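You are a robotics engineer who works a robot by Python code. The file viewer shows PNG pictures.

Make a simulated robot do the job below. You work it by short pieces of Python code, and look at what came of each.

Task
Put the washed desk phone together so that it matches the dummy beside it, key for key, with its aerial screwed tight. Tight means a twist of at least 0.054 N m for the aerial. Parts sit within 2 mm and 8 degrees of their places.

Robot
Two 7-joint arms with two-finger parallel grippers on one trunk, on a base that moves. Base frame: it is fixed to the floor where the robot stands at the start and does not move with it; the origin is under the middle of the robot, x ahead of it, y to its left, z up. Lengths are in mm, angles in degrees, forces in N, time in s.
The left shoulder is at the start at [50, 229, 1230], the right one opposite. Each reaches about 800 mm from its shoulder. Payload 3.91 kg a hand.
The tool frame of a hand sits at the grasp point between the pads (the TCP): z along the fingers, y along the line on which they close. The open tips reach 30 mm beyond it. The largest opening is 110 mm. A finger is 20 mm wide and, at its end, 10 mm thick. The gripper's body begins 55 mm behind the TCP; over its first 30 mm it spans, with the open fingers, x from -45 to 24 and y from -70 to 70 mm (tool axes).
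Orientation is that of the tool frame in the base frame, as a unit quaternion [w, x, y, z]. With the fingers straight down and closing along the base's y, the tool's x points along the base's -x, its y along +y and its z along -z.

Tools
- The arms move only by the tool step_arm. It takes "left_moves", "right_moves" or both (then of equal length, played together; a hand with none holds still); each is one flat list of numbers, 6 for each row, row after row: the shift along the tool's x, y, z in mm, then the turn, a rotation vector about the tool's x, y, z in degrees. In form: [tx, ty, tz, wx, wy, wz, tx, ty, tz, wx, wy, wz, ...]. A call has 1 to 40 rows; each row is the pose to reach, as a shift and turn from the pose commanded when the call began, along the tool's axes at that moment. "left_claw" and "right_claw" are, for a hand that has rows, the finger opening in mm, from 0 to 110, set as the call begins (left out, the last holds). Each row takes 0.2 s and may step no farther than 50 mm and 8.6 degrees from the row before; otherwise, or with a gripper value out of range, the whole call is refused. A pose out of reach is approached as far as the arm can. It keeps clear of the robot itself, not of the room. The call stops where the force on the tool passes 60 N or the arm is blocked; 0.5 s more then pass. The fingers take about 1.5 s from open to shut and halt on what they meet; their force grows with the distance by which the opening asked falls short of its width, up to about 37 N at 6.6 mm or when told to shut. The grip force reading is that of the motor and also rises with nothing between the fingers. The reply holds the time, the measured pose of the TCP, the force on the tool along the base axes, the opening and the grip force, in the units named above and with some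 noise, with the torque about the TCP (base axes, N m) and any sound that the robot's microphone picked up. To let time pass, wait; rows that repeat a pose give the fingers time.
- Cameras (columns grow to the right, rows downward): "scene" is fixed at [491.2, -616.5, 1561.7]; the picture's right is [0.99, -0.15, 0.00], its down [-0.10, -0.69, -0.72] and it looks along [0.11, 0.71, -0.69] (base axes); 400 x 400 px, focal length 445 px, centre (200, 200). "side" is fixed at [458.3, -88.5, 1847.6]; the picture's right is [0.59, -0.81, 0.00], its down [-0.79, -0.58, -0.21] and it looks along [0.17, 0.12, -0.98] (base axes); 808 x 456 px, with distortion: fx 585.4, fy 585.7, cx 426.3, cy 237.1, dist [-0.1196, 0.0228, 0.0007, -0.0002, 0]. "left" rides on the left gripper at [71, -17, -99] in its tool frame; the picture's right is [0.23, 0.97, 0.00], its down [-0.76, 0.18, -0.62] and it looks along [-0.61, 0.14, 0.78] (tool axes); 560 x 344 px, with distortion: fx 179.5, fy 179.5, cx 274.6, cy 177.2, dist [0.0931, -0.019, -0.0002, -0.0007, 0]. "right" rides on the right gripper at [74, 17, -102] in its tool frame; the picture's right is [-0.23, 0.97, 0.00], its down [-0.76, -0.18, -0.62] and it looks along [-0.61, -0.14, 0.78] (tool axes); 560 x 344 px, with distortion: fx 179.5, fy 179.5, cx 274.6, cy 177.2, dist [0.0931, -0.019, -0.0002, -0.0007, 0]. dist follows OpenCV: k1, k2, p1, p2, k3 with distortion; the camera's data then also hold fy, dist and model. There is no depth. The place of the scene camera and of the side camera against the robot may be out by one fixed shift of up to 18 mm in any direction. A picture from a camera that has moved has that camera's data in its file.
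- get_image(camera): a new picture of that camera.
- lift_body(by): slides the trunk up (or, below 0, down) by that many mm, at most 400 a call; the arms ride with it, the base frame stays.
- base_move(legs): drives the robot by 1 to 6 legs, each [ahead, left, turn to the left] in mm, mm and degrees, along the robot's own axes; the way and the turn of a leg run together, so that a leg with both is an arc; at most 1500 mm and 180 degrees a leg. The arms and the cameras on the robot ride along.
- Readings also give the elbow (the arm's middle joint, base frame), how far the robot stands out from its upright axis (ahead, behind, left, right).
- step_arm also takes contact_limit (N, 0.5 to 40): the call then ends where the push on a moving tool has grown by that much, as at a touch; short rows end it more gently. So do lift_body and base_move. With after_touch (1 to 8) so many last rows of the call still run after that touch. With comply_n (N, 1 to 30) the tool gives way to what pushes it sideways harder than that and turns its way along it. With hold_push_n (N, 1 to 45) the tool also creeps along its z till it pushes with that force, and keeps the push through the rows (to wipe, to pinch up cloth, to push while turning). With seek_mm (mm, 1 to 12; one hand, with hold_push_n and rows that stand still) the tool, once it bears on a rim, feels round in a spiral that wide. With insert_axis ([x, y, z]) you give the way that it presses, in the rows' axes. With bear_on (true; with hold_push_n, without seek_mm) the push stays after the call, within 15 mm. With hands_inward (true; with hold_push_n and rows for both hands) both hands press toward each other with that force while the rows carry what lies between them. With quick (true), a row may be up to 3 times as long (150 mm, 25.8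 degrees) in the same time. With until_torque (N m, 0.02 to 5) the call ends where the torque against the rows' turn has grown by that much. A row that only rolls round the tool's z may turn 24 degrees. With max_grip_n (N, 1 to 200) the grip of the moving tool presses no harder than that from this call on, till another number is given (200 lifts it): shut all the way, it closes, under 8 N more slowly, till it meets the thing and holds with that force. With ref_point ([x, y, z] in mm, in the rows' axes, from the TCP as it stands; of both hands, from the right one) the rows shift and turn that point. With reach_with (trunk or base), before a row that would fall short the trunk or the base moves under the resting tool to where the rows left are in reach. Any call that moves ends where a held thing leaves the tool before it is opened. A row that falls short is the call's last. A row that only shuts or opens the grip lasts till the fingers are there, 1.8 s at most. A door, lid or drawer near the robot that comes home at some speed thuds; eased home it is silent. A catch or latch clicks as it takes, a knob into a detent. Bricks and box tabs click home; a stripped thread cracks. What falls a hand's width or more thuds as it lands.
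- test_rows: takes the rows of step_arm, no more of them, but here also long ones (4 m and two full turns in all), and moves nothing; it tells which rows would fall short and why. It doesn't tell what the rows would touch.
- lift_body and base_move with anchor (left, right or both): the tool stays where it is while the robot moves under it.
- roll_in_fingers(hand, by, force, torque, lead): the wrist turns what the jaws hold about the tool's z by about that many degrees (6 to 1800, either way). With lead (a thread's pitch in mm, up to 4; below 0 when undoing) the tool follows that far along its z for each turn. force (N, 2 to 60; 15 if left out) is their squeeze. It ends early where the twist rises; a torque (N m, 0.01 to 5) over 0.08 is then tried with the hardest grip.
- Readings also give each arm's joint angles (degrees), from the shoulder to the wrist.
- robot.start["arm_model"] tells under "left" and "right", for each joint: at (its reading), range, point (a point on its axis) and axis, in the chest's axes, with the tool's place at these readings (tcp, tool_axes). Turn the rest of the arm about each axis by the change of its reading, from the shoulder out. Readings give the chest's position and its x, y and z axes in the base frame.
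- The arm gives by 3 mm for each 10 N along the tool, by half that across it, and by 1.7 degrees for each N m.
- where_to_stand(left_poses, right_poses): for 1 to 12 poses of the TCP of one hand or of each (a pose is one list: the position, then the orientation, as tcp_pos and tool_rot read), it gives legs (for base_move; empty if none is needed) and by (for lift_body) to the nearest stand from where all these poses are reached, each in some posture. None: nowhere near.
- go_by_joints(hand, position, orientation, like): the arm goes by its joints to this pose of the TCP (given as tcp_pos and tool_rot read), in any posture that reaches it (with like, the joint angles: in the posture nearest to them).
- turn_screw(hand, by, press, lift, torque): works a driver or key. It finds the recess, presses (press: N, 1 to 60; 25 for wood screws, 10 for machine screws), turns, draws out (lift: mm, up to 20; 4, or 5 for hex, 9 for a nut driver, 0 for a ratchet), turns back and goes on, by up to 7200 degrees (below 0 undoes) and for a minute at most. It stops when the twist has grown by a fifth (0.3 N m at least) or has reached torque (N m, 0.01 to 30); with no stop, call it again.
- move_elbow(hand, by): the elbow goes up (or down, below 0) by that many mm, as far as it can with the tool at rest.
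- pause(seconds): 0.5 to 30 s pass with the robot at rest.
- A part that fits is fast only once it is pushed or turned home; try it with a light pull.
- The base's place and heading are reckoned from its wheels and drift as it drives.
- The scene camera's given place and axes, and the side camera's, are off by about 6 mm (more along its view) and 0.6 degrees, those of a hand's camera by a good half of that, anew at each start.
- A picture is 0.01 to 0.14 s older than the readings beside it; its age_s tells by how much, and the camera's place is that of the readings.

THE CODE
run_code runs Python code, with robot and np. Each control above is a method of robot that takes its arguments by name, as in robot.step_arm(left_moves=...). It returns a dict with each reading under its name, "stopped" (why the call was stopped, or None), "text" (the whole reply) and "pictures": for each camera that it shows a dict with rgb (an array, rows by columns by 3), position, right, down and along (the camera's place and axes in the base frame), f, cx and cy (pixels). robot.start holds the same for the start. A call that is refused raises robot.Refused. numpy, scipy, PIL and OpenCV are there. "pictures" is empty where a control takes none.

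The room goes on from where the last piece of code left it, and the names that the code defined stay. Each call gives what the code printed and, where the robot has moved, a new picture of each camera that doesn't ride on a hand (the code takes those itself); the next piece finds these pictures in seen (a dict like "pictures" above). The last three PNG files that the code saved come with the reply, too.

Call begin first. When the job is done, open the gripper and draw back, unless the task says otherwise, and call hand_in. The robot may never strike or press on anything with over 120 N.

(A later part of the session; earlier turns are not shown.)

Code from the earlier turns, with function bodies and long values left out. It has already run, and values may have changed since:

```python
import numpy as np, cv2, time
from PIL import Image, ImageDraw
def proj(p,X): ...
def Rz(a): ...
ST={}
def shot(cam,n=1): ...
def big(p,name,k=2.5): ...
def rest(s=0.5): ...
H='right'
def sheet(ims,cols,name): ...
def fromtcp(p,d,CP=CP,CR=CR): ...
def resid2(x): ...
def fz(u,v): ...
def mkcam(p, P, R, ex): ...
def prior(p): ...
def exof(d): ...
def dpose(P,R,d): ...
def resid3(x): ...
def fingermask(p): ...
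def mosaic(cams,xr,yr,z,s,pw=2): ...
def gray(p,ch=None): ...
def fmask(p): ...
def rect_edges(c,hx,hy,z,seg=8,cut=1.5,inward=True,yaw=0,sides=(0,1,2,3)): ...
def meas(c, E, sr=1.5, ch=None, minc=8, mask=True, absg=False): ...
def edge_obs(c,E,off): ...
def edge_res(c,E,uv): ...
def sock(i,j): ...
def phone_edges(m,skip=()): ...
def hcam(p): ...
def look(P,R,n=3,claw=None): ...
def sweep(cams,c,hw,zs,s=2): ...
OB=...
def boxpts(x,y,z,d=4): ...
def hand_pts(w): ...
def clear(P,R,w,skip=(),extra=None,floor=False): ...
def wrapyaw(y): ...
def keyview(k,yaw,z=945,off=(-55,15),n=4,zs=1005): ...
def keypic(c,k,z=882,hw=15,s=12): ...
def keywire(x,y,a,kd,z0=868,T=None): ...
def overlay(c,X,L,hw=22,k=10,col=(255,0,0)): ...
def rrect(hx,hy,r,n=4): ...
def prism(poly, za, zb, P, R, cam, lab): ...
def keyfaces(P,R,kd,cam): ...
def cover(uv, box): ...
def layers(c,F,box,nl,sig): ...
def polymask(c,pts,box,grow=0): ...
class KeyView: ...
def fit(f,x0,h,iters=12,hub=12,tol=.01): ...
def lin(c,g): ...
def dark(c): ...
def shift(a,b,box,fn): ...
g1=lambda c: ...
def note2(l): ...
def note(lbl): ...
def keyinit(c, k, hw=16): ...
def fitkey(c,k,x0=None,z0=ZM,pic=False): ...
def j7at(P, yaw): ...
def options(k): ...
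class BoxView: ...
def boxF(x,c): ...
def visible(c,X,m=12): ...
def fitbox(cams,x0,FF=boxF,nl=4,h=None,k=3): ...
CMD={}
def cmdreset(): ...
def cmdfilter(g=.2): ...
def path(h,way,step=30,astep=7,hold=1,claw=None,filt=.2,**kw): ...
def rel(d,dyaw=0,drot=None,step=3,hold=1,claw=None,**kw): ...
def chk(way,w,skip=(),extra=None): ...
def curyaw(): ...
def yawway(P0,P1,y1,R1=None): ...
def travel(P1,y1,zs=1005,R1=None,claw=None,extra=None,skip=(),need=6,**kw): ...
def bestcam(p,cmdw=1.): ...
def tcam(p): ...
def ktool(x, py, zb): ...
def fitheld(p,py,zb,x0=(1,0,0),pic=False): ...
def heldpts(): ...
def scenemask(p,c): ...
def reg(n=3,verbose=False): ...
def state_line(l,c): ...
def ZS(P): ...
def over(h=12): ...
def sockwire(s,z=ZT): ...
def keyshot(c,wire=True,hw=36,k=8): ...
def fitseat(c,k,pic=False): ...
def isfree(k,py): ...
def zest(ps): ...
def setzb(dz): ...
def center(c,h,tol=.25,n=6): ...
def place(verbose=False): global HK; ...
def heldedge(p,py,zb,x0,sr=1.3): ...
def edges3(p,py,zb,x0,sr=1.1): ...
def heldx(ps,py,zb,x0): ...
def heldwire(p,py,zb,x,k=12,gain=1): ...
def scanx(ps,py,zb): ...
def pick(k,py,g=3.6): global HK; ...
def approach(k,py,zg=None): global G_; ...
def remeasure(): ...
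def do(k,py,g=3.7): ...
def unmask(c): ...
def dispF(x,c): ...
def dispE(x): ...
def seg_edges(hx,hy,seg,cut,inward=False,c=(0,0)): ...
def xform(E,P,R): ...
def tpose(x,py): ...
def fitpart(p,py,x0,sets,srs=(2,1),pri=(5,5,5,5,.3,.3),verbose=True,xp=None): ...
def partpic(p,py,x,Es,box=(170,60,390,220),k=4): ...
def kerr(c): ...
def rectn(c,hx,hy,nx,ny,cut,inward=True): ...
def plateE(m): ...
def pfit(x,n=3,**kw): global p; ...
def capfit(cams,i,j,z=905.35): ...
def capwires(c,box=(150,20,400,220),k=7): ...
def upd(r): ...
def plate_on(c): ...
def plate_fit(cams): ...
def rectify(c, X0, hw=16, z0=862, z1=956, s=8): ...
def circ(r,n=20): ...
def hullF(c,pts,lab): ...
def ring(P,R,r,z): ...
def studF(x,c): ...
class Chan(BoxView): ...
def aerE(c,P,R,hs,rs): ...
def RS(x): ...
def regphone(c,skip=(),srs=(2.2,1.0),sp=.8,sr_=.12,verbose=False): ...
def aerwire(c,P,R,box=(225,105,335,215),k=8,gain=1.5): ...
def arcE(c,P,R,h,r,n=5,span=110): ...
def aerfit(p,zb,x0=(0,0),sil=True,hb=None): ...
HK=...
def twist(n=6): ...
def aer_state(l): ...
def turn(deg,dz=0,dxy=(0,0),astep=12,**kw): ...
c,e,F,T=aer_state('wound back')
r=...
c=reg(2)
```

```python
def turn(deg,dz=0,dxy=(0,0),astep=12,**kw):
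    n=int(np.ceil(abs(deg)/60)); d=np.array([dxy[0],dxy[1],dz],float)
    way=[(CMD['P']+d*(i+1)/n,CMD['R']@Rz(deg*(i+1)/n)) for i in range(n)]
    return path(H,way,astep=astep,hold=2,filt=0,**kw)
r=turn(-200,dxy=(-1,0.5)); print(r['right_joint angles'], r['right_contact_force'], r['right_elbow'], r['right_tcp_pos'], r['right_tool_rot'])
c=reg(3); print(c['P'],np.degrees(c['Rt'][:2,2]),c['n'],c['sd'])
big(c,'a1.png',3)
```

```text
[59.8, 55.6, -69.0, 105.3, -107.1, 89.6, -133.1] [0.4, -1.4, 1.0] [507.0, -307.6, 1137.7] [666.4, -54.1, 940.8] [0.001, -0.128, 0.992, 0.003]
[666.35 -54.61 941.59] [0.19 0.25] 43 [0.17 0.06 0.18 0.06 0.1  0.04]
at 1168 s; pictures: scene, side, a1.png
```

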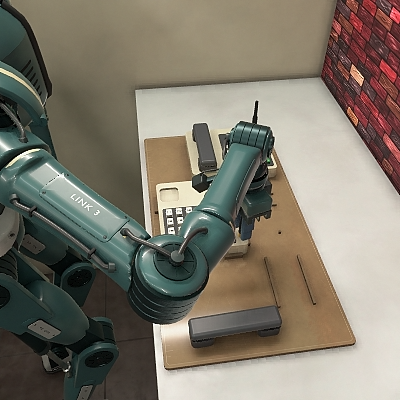

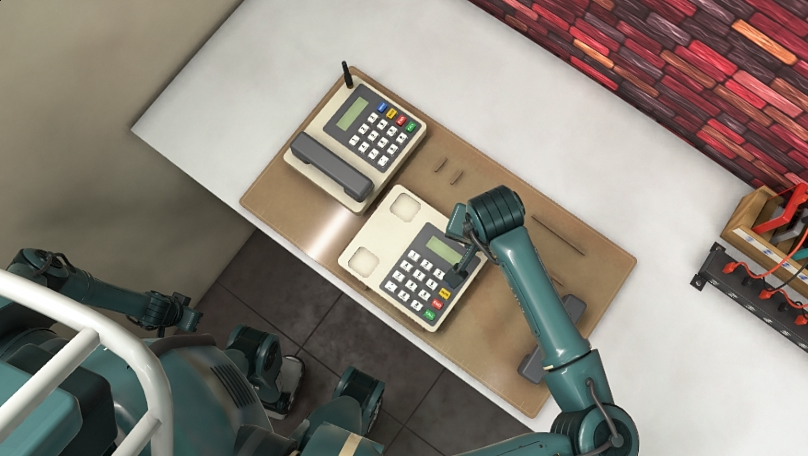

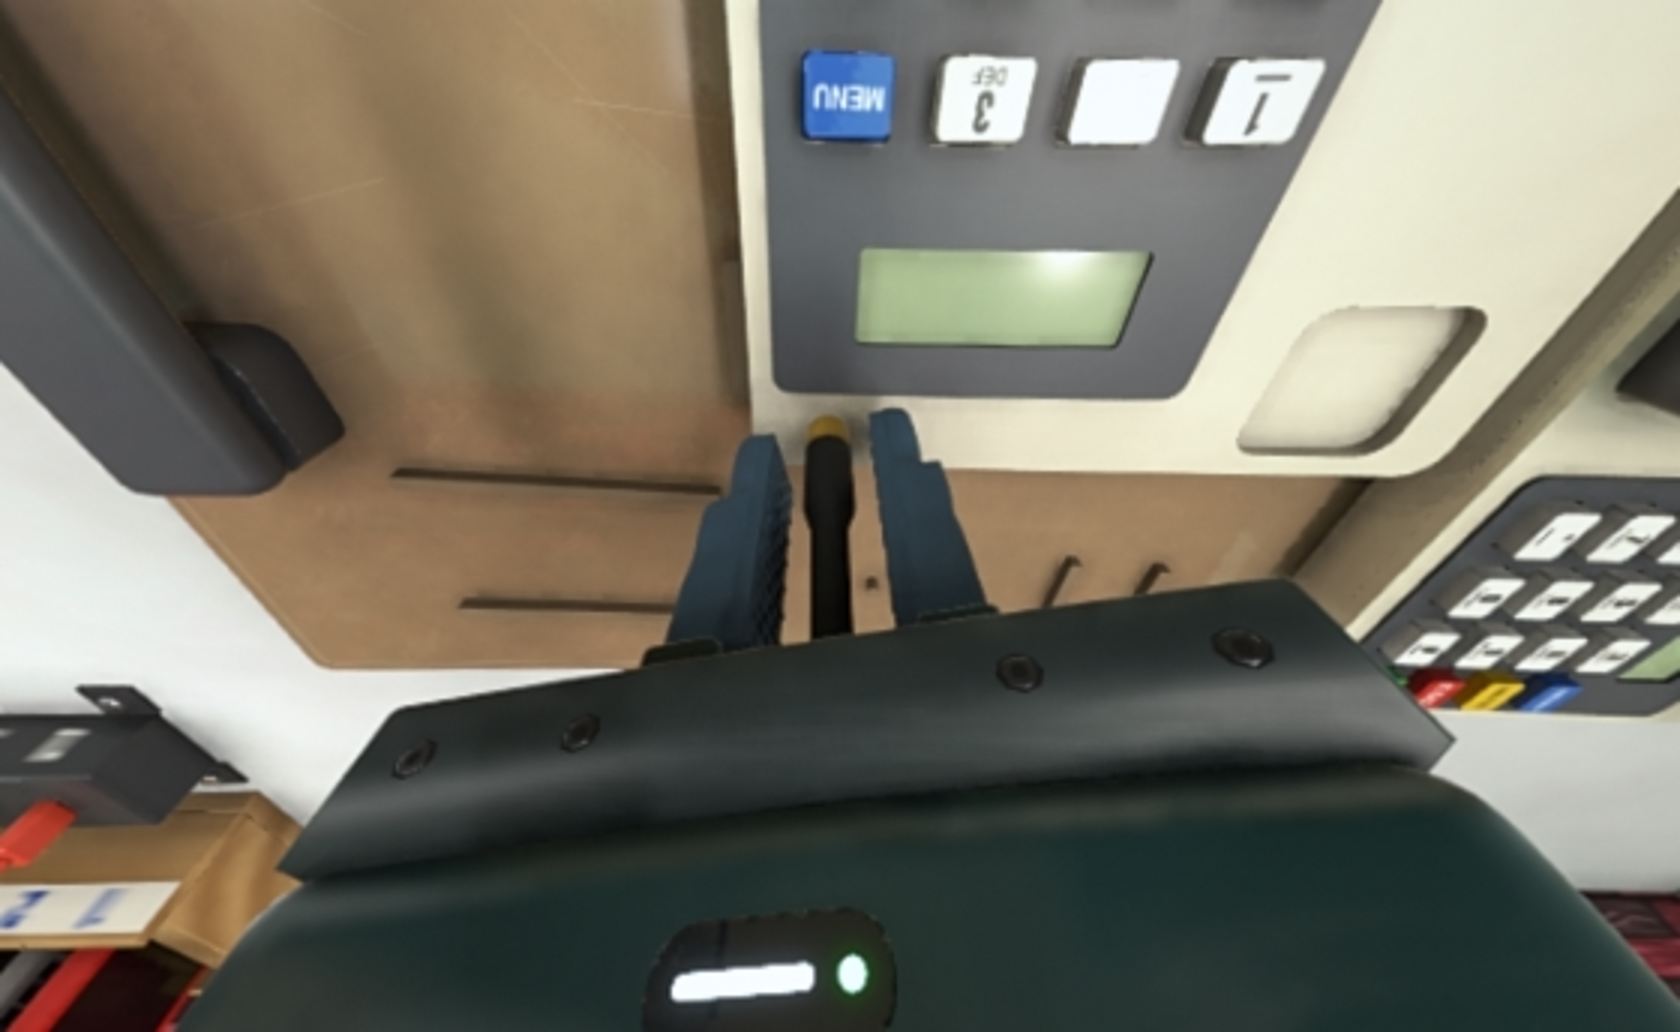

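```python
r=rel([0,0,0],claw=0,hold=7,max_grip_n=15); print(r['right_gripper_width'],r['right_gripper_force'])
T,F=twist(3); print(F,T.round(3))
for k in range(3):
    r=turn(90,dz=-0.25,astep=8,until_torque=0.05)
    T,F=twist(3); print(k,F,T.round(3),r['right_joint angles'][6],r['right_gripper_width'])
    if r['stopped'] or abs(T[2])>0.04: break
c=reg(2); print(c['P'],c['n'],c['sd'])
```

```text
12.5 13.0
[-0.02  0.05 -0.06] [-0.01 -0.01  0.  ]
0 [0.03 0.05 0.19] [-0.    0.   -0.03] -43.9 12.5
1 [-0.63  0.75 -0.78] [-0.04 -0.07 -0.  ] 44.1 12.6
2 [-0.14  0.42  0.11] [ 0.02 -0.02  0.  ] 131.3 12.5
[667.74 -53.23 942.51] 5 [0.96 1.14 0.88 0.15 0.16 0.16]
at 1186 s; pictures: scene, side
```

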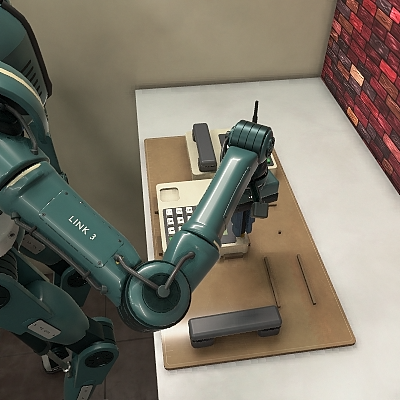

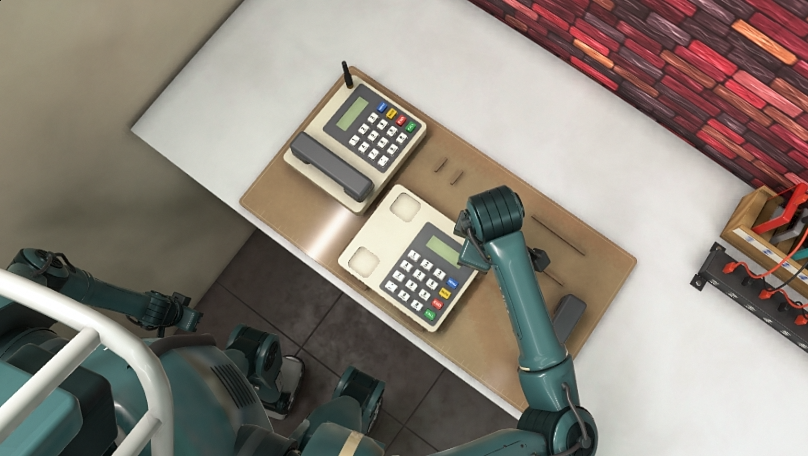

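```python
def windback(deg=270):
    r=rel([0,0,0],claw=24,hold=4); r=turn(-deg,astep=20); return r
def footpic(c,name,zs=(897.43,899.43,901.43)):
    # overlay circles of the foot at given heights
    im=cv2.resize(c['rgb'][125:185,250:305],None,fx=14,fy=14,interpolation=cv2.INTER_CUBIC).copy()
    for z,col in zip(zs,[(255,0,0),(0,255,0),(0,128,255)]):
        a=np.linspace(0,2*np.pi,60); X=np.c_[666.85+6*np.cos(a),-54.5+6*np.sin(a),np.full(60,z)]
        uv=(np.array([proj(c,x) for x in X]).reshape(-1,2)-[250,125]+.5)*14
        for u,v in uv: cv2.circle(im,(int(u),int(v)),1,col,-1)
    Image.fromarray(im).save(name); return im
r=windback(); print(r['right_joint angles'][6])
c=reg(4); print(c['P'],c['n'],c['sd']); FP=[footpic(c,'f.png')]
def stroke(n=3,dz=-0.25):
    r=rel([0,0,0],claw=0,hold=7,max_grip_n=15); print(r['right_gripper_width'],r['right_gripper_force'])
    for k in range(n):
        r=turn(90,dz=dz,astep=6,until_torque=0.05)
        T,F=twist(3); print(k,F,T.round(3),r['right_joint angles'][6],r['right_gripper_width'])
        if r['stopped'] or abs(T[2])>0.045: return False
    return True
ok=stroke(); print(ok)
```

```text
-133.0
[665.81 -54.4  941.52] 43 [0.16 0.06 0.18 0.06 0.1  0.04]
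12.8 12.4
0 [-0.26  0.41  0.01] [-0.01 -0.02 -0.  ] -44.3 12.8
1 [ 0.21 -0.22 -0.05] [ 0.02 -0.02 -0.02] 44.3 12.8
2 [-0.05  0.07 -0.07] [ 0.01 -0.   -0.02] 131.3 12.8
True
at 1211 s; pictures: scene, side, f.png
```

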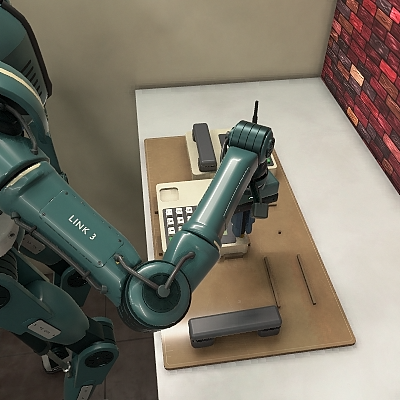

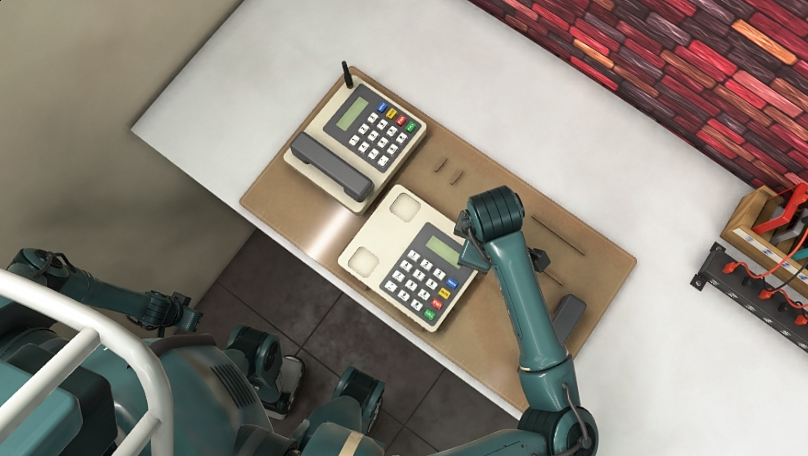

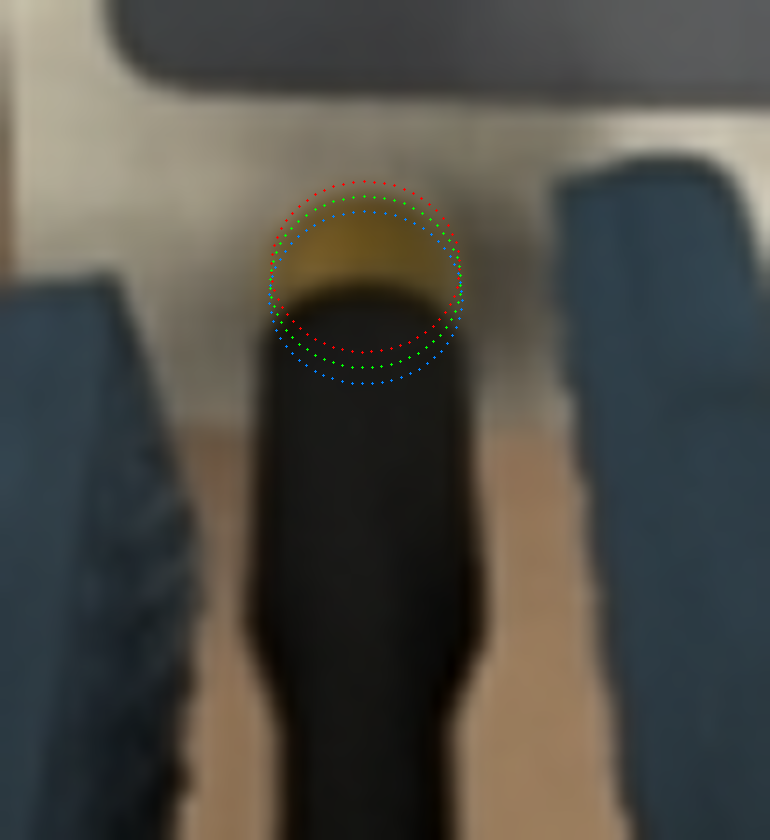

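```python
r=windback(); print(r['right_joint angles'][6])
c=reg(4); print(c['P'],c['n'],c['sd']); FP.append(footpic(c,'f.png'))
ok=stroke(); print(ok)
```

```text
-132.7
[665.9  -54.16 940.84] 42 [0.16 0.06 0.17 0.05 0.1  0.04]
12.4 13.4
0 [0.54 2.4  0.08] [-0.02  0.02 -0.03] -44.2 12.3
1 [ 0.26  0.02 -0.03] [ 0.01 -0.01  0.  ] 43.9 12.3
2 [-0.06  0.17  0.12] [ 0.    0.   -0.02] 131.1 12.3
True
at 1235 s; pictures: scene, side, f.png
```

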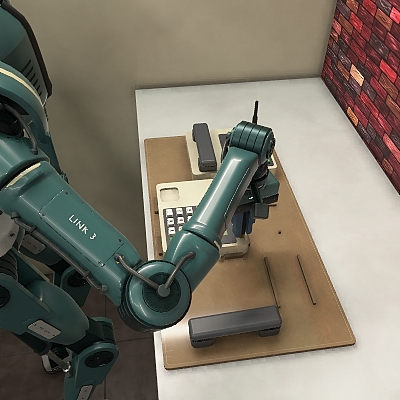

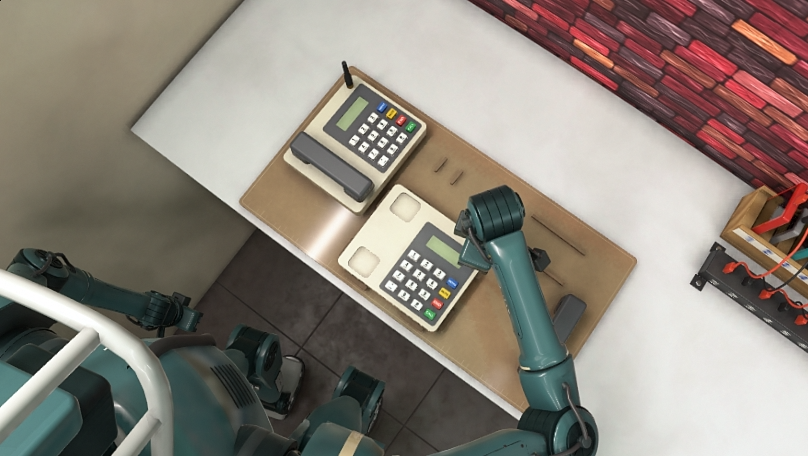

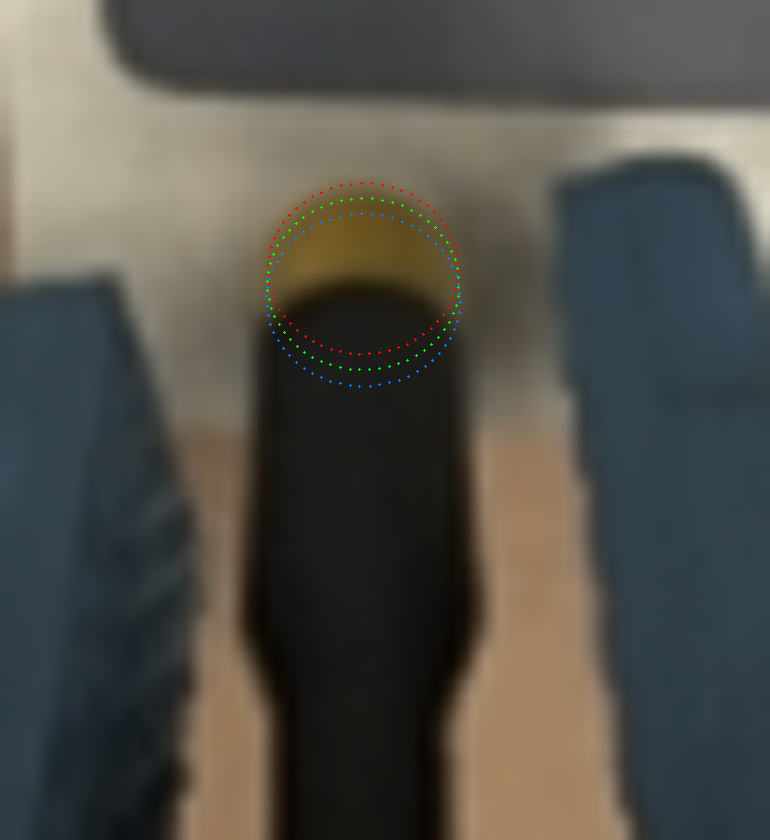

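```python
r=windback(); print(r['right_joint angles'][6])
c=reg(4); print(c['P'],c['n'],c['sd']); FP.append(footpic(c,'f.png'))
def stroke(n=6,dz=-0.1,deg=45,astep=3):
    r=rel([0,0,0],claw=0,hold=7,max_grip_n=15); print(r['right_gripper_width'],r['right_gripper_force'])
    for k in range(n):
        r=turn(deg,dz=dz,astep=astep,until_torque=0.04)
        T,F=twist(3); print(k,F,T.round(3),r['right_joint angles'][6],r['right_gripper_width'])
        if r['stopped'] or abs(T[2])>0.045: return False
    return True
ok=stroke(); print(ok)
```

```text
-133.3
[665.9  -54.55 940.48] 42 [0.17 0.07 0.17 0.05 0.1  0.05]
12.2 13.2
0 [ 0.14  0.05 -0.06] [ 0. -0.  0.] -88.5 12.2
1 [ 0.31 -0.5   2.62] [-0.02  0.01  0.01] -44.1 12.2
2 [ 0.26 -0.35  3.04] [-0.    0.02  0.01] 0.4 12.2
3 [-0.11 -0.06  0.27] [-0.01 -0.01  0.  ] 43.9 12.2
4 [ 0.18 -0.11  0.01] [-0.   -0.01 -0.02] 87.8 12.2
5 [ 2.83 -0.89  0.13] [ 0.01  0.03 -0.  ] 131.6 12.2
True
at 1274 s; pictures: scene, side, f.png
```

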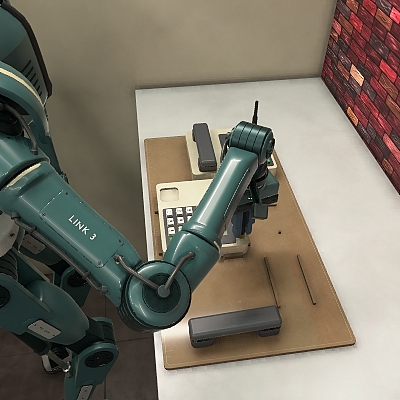

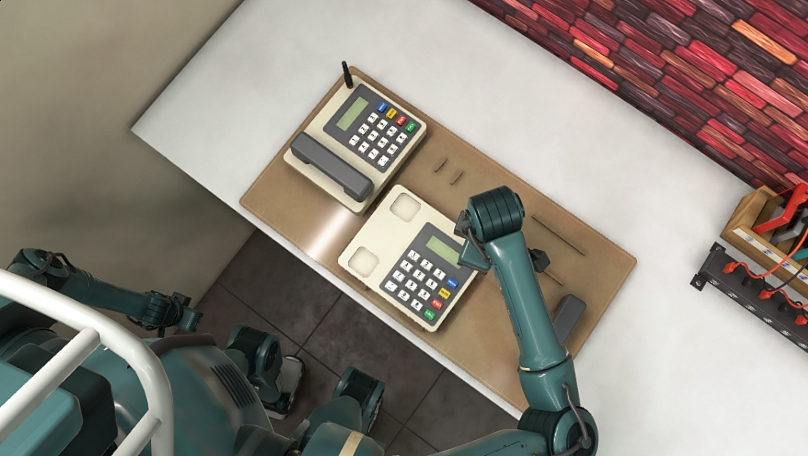

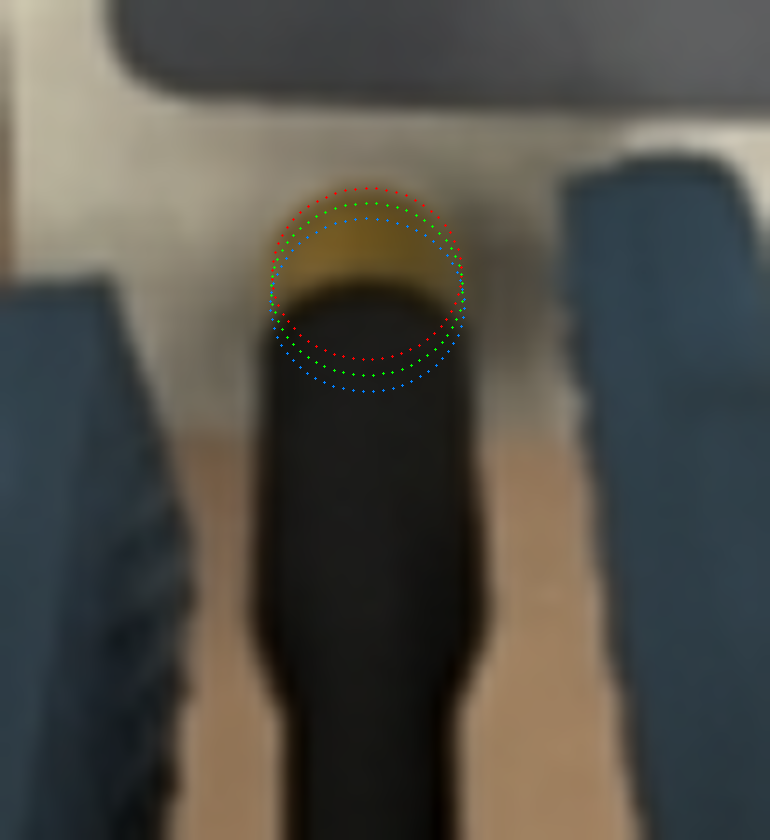

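```python
r=windback(); print(r['right_joint angles'][6])
c=reg(4); print(c['P'],c['n'],c['sd']); FP.append(footpic(c,'f.png'))
sheet([f[100:500,200:540] for f in FP],4,'f.png')
ok=stroke(); print(ok)
```

```text
-133.1
[666.41 -53.84 939.82] 42 [0.16 0.07 0.18 0.06 0.1  0.05]
12.2 13.3
STOPPED: stopped in row 15 (right hand): the torque grew by the amount asked; the commanded pose is now the measured one
0 [-0.17 -0.16  0.02] [ 0.   -0.01 -0.05] -93.4 12.2
False
at 1287 s; pictures: scene, side, f.png
```

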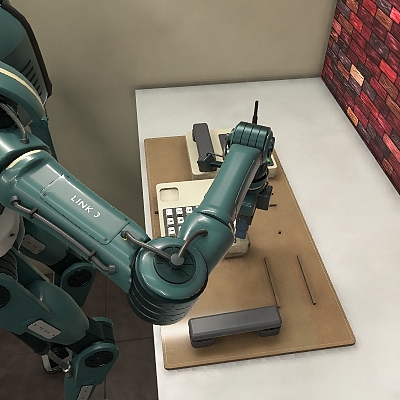

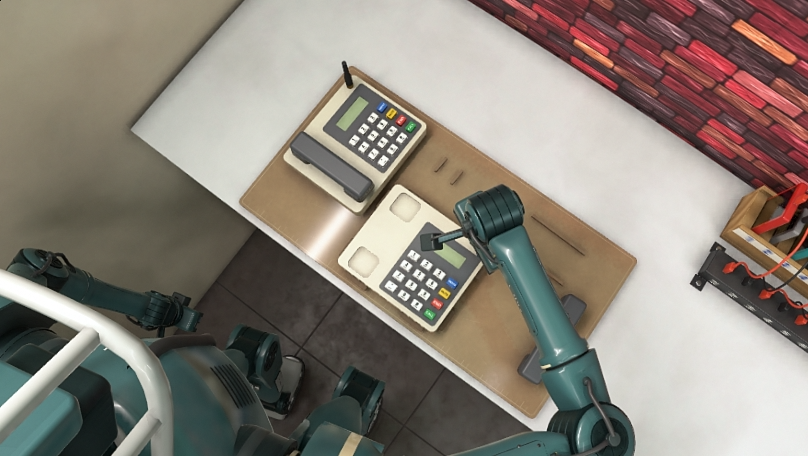

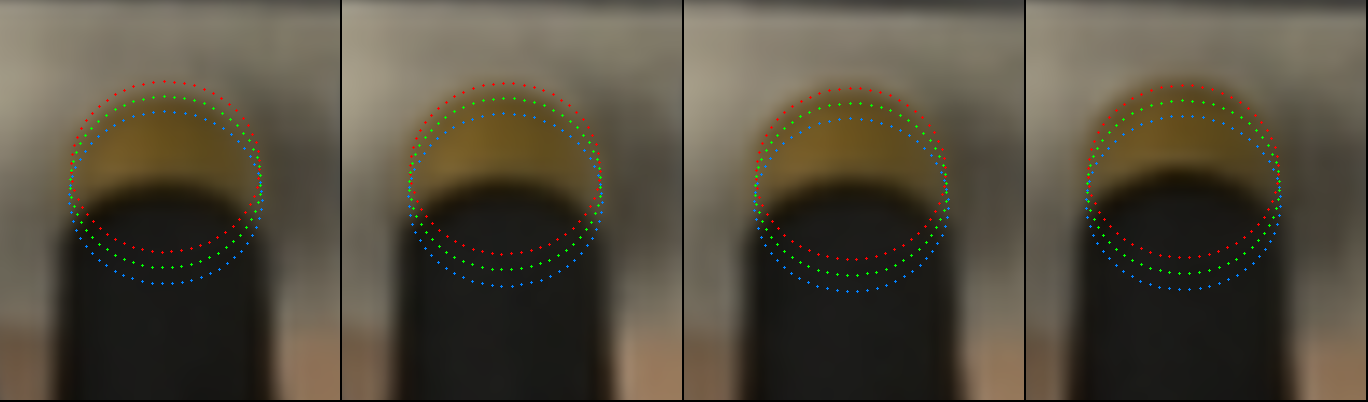

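```python
def tz(n=20):
    T=[];F=[]
    for i in range(n): r=rest(.5); T.append(r['right_ft_torque']); F.append(r['right_mean force'])
    T=np.array(T); return -T[:,2].mean(),T[:,2].std()/np.sqrt(n),np.mean(F,0)
print(tz(30))
r=turn(2,astep=1); print(tz(30),r['right_joint angles'][6])
```

```text
(np.float64(0.008666666666666666), np.float64(0.0034875439729074335), array([ 0.03,  0.01, -0.04]))
(np.float64(-0.02500000000000001), np.float64(0.0033911649915626344), array([-0.06, -0.01, -0.  ])) -91.9
at 1318 s; pictures: scene, side
```

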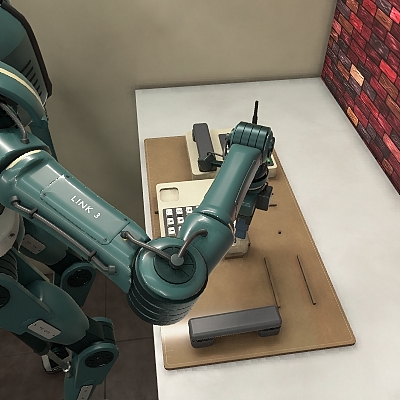

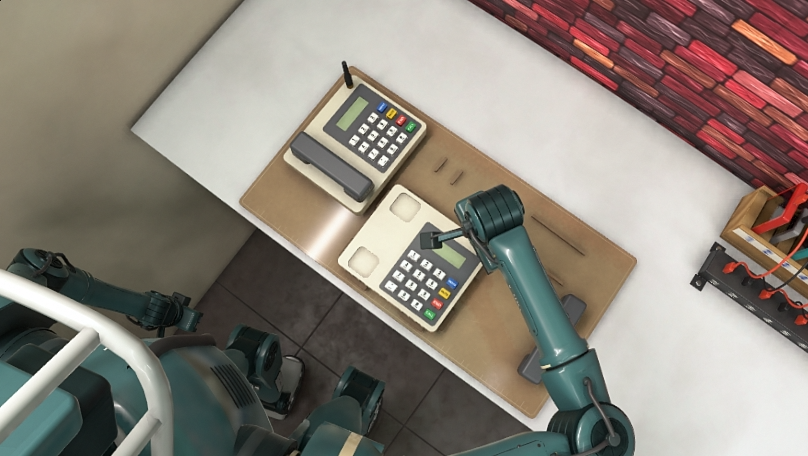

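```python
def tz(n=20):
    T=[];F=[]
    for i in range(n): r=rest(.5); T.append(r['right_ft_torque']); F.append(r['right_mean force'])
    T=np.array(T); return T[:,2].mean(),T[:,2].std()/np.sqrt(n),np.mean(F,0)
TZ=[]
for k in range(5):
    r=turn(2,astep=1); t,s,F=tz(16); TZ.append(t); print(k,'%.3f +- %.3f'%(t,s),F,r['right_joint angles'][6],r['right_gripper_width'])
    if t>0.062: break
```

```text
0 0.019 +- 0.006 [-0.04 -0.08 -0.05] -89.9 12.2
1 0.036 +- 0.005 [ 0.04 -0.07  0.11] -87.8 12.2
2 0.032 +- 0.007 [-0.01 -0.03  0.02] -86.0 12.2
3 0.046 +- 0.006 [0.05 0.01 0.04] -83.8 12.2
4 0.041 +- 0.006 [-0.04  0.02  0.07] -82.1 12.2
at 1364 s; pictures: scene, side
```

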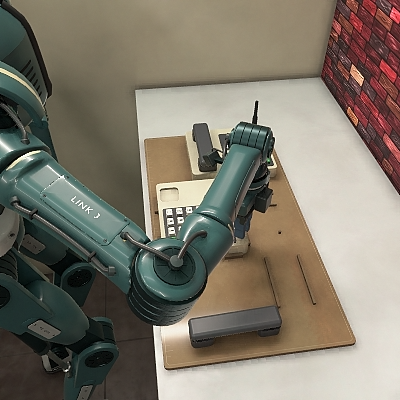

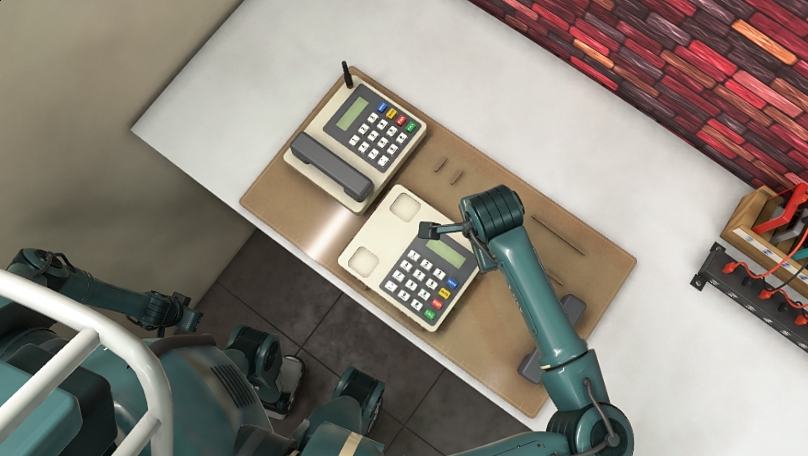

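```python
for k in range(6):
    r=turn(3,astep=1); t,s,F=tz(16); TZ.append(t); print(k,'%.3f +- %.3f'%(t,s),F,r['right_joint angles'][6],r['right_gripper_width'],r['right_ft_torque'])
    if t>0.07: break
```

```text
0 0.036 +- 0.007 [ 0.02 -0.09  0.03] -79.0 12.2 [-0.03, -0.01, 0.06]
1 0.051 +- 0.006 [ 0.02 -0.03  0.01] -76.2 12.2 [0.05, -0.01, 0.12]
2 0.051 +- 0.005 [-0.02  0.01  0.03] -73.1 12.2 [0.0, 0.01, 0.06]
3 0.036 +- 0.005 [ 0.01 -0.12  0.06] -70.2 12.2 [0.0, -0.01, 0.1]
4 -0.001 +- 0.007 [-0.13 -0.15  0.05] -67.3 12.1 [0.03, 0.03, 0.08]
5 0.089 +- 0.007 [-0.5  -2.57  0.25] -64.3 11.9 [0.01, 0.01, 0.1]
at 1421 s; pictures: scene, side
```

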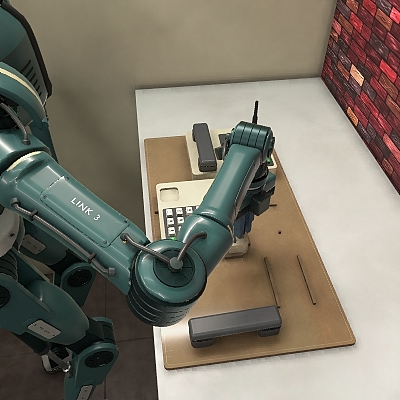

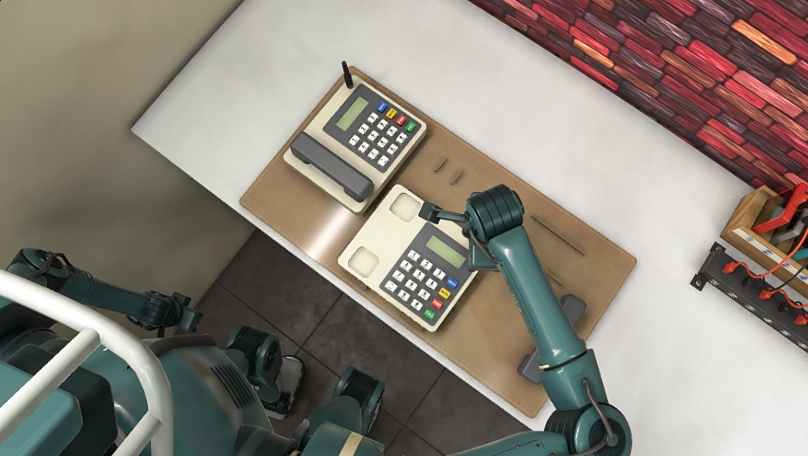

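```python
print(tz(10))
for k in range(3):
    t,s,F=tz(2)
    if np.hypot(F[0],F[1])<0.8: break
    d=np.r_[F[:2],0]/np.hypot(F[0],F[1])*0.35
    rel(d)
print('relieved',tz(16))
print(ST['r']['right_gripper_width'],ST['r']['right_gripper_force'])
```

```text
(np.float64(0.047), np.float64(0.00693541635375988), array([-0.32, -2.4 ,  0.17]))
relieved (np.float64(0.0), np.float64(0.004506939094329987), array([ 0.07, -0.82,  2.5 ]))
11.9 14.2
at 1438 s; pictures: scene, side
```

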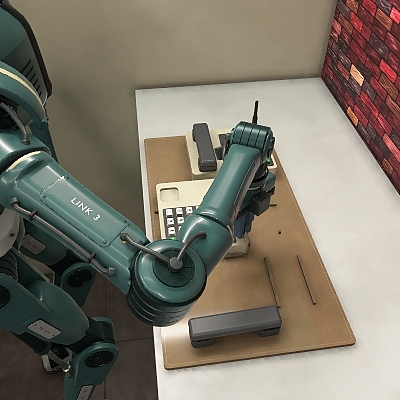

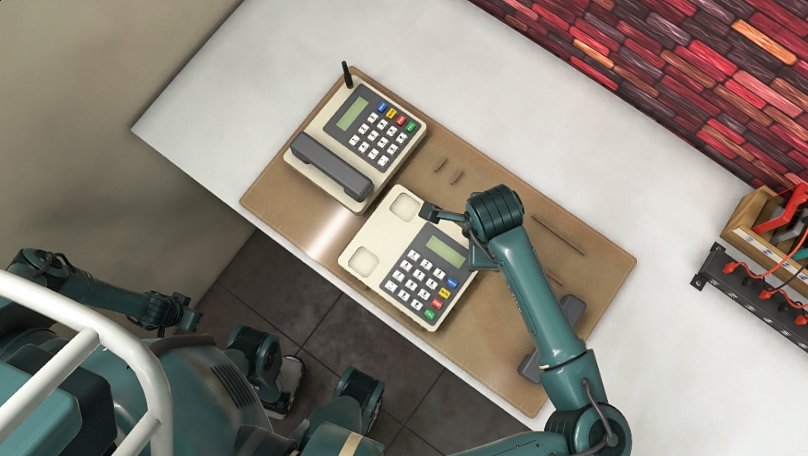

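```python
V=[]
for k in range(8):
    r=path(H,[(CMD['P'],CMD['R']@Rz(1))],astep=1,hold=0,filt=0)
    a=r['right_ft_torque'][2]; r2=rest(.5); b=r2['right_ft_torque'][2]
    V.append((a,b)); print(k,a,b,r2['right_mean force'],r2['right_joint angles'][6],r2['right_gripper_width'])
    if k>=2 and np.mean(V[-3:])>0.1: break
print(np.mean(V,0),np.mean(V[2:]))
```

```text
0 0.1 0.05 [0.52, 1.62, 0.25] -63.4 11.9
1 0.12 0.06 [-0.01, 0.81, 0.08] -62.1 11.9
2 0.08 0.05 [2.44, -0.1, 0.27] -60.9 12.0
3 0.09 0.07 [2.75, -0.45, 0.21] -60.2 11.9
4 0.11 0.09 [0.76, 0.32, -0.17] -59.2 11.9
5 0.1 0.06 [-2.6, 0.14, -0.04] -58.4 12.0
6 0.15 0.11 [-2.81, 0.36, -0.05] -57.4 12.0
[0.11 0.07] 0.091
at 1445 s; pictures: scene, side
```

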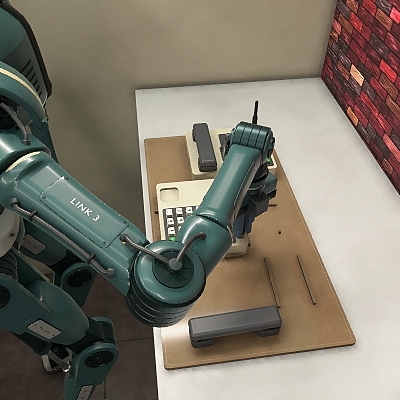

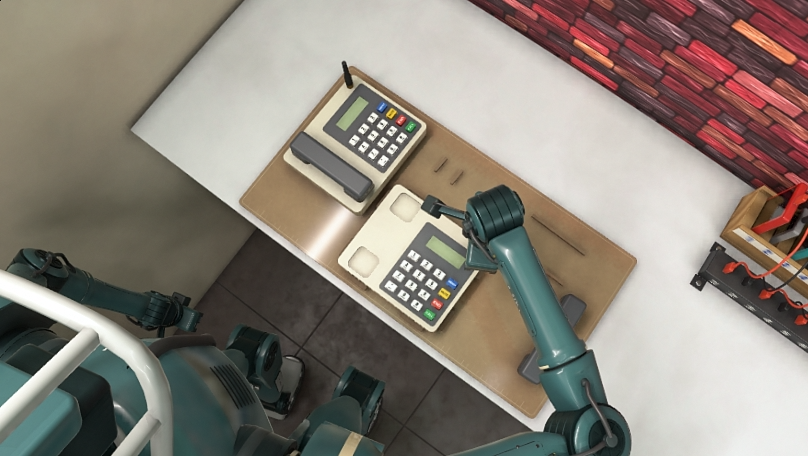

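```python
r=rel([0,0,0],claw=44,hold=5); print(r['right_gripper_width'],r['right_contact_force'])
HK={}
r=rel([0,0,90],step=12,contact_limit=6); print(r['right_tcp_pos'],r['stopped'])
OB['aer2']=(666.85,-54.5,7,7,0,982)
c=reg(3); print(c['P'],c['n']); big(c,'a1.png',3)
```

```text
44.2 [-0.3, -0.6, 0.2]
[665.8, -54.3, 1029.3] None
[ 667.01  -54.64 1029.43] 43
at 1451 s; pictures: scene, side, a1.png
```

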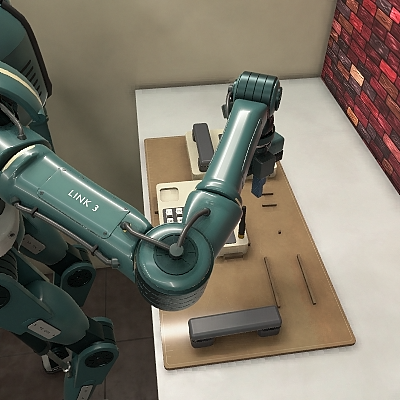

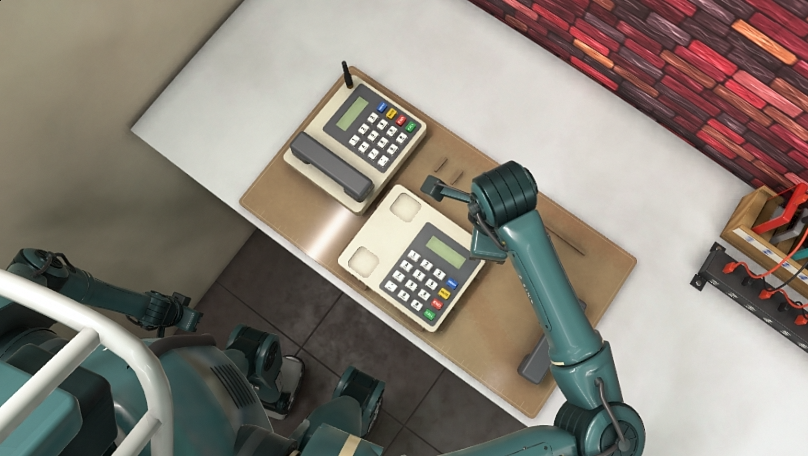

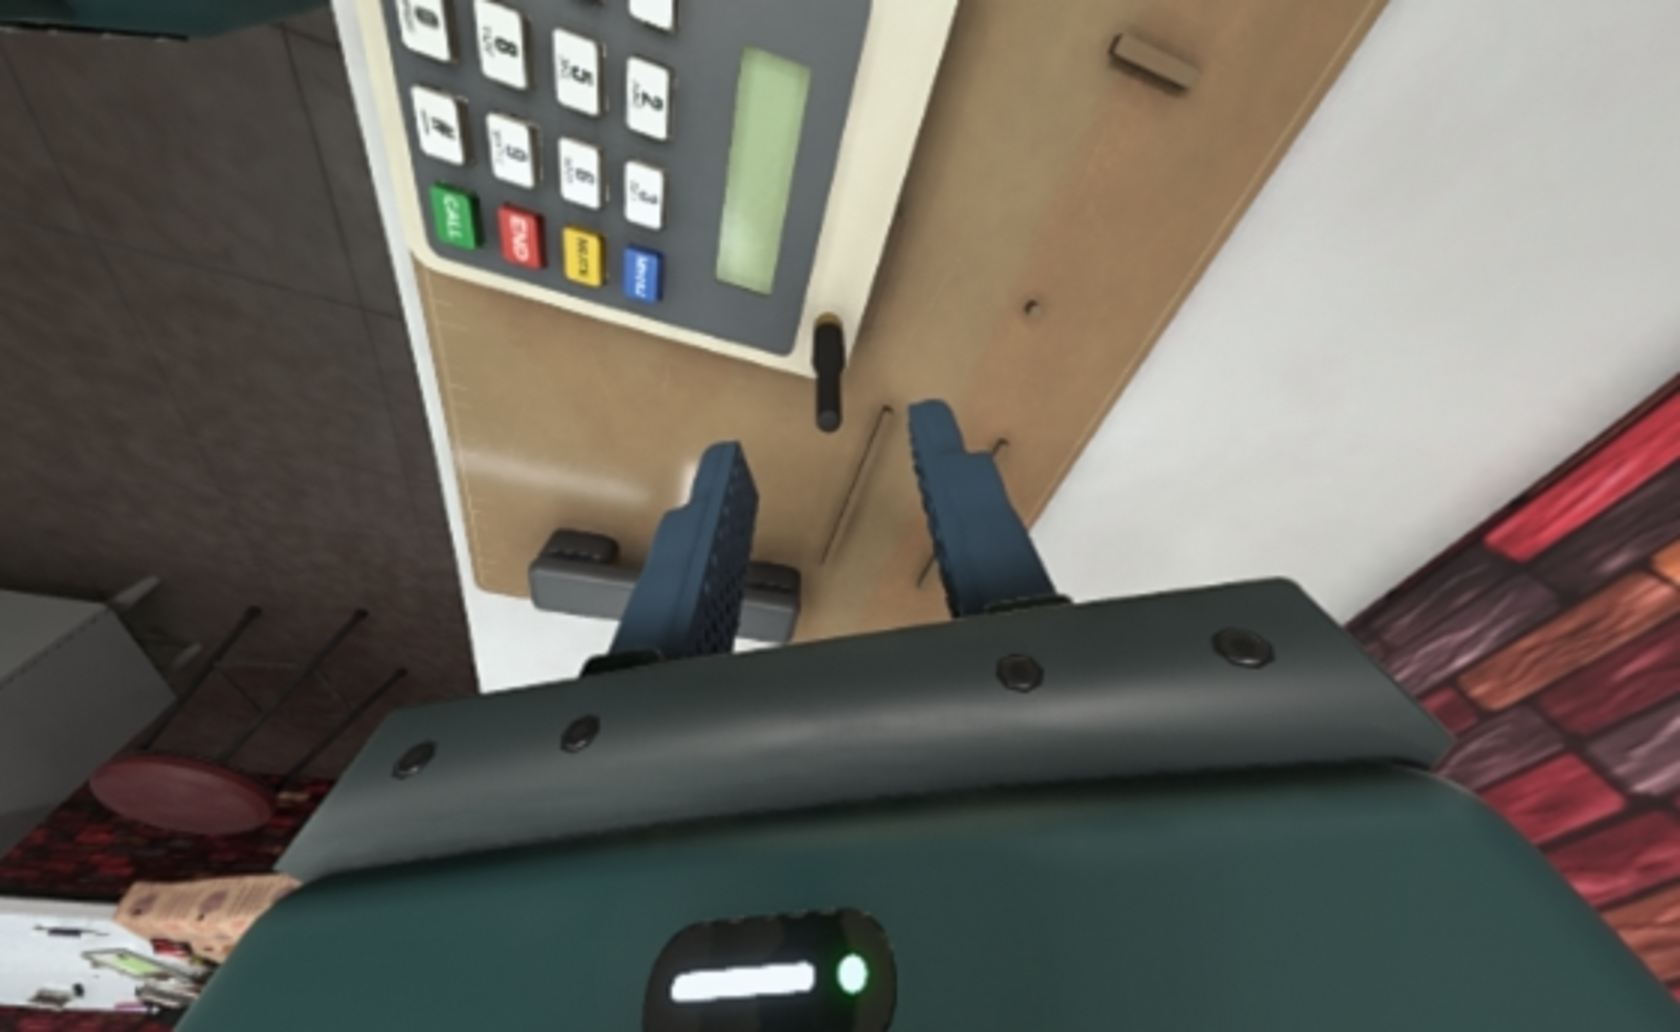

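```python
HSV=[]
def view(P,yaw,zs=1035,claw=100,n=3):
    travel(P,yaw,zs=zs,claw=claw); rest(.5); p=shot(H,n); c=bestcam(p); return p,c
for P,yaw in [((616,-275,1000),-90),((640,-237,1000),0)]:
    p,c=view(P,yaw); HSV.append((p,c)); print(c['P'],ST['r']['right_joint angles'])
    big(c,'h%d.png'%len(HSV),3)
```

```text
[ 615.92 -275.22 1000.21] [48.7, 96.2, -58.8, 112.3, -90.0, 78.9, -58.2]
[ 640.44 -238.52  999.96] [47.0, 86.9, -52.5, 110.1, -93.8, 85.4, -142.7]
at 1459 s; pictures: scene, side, h1.png, h2.png
```

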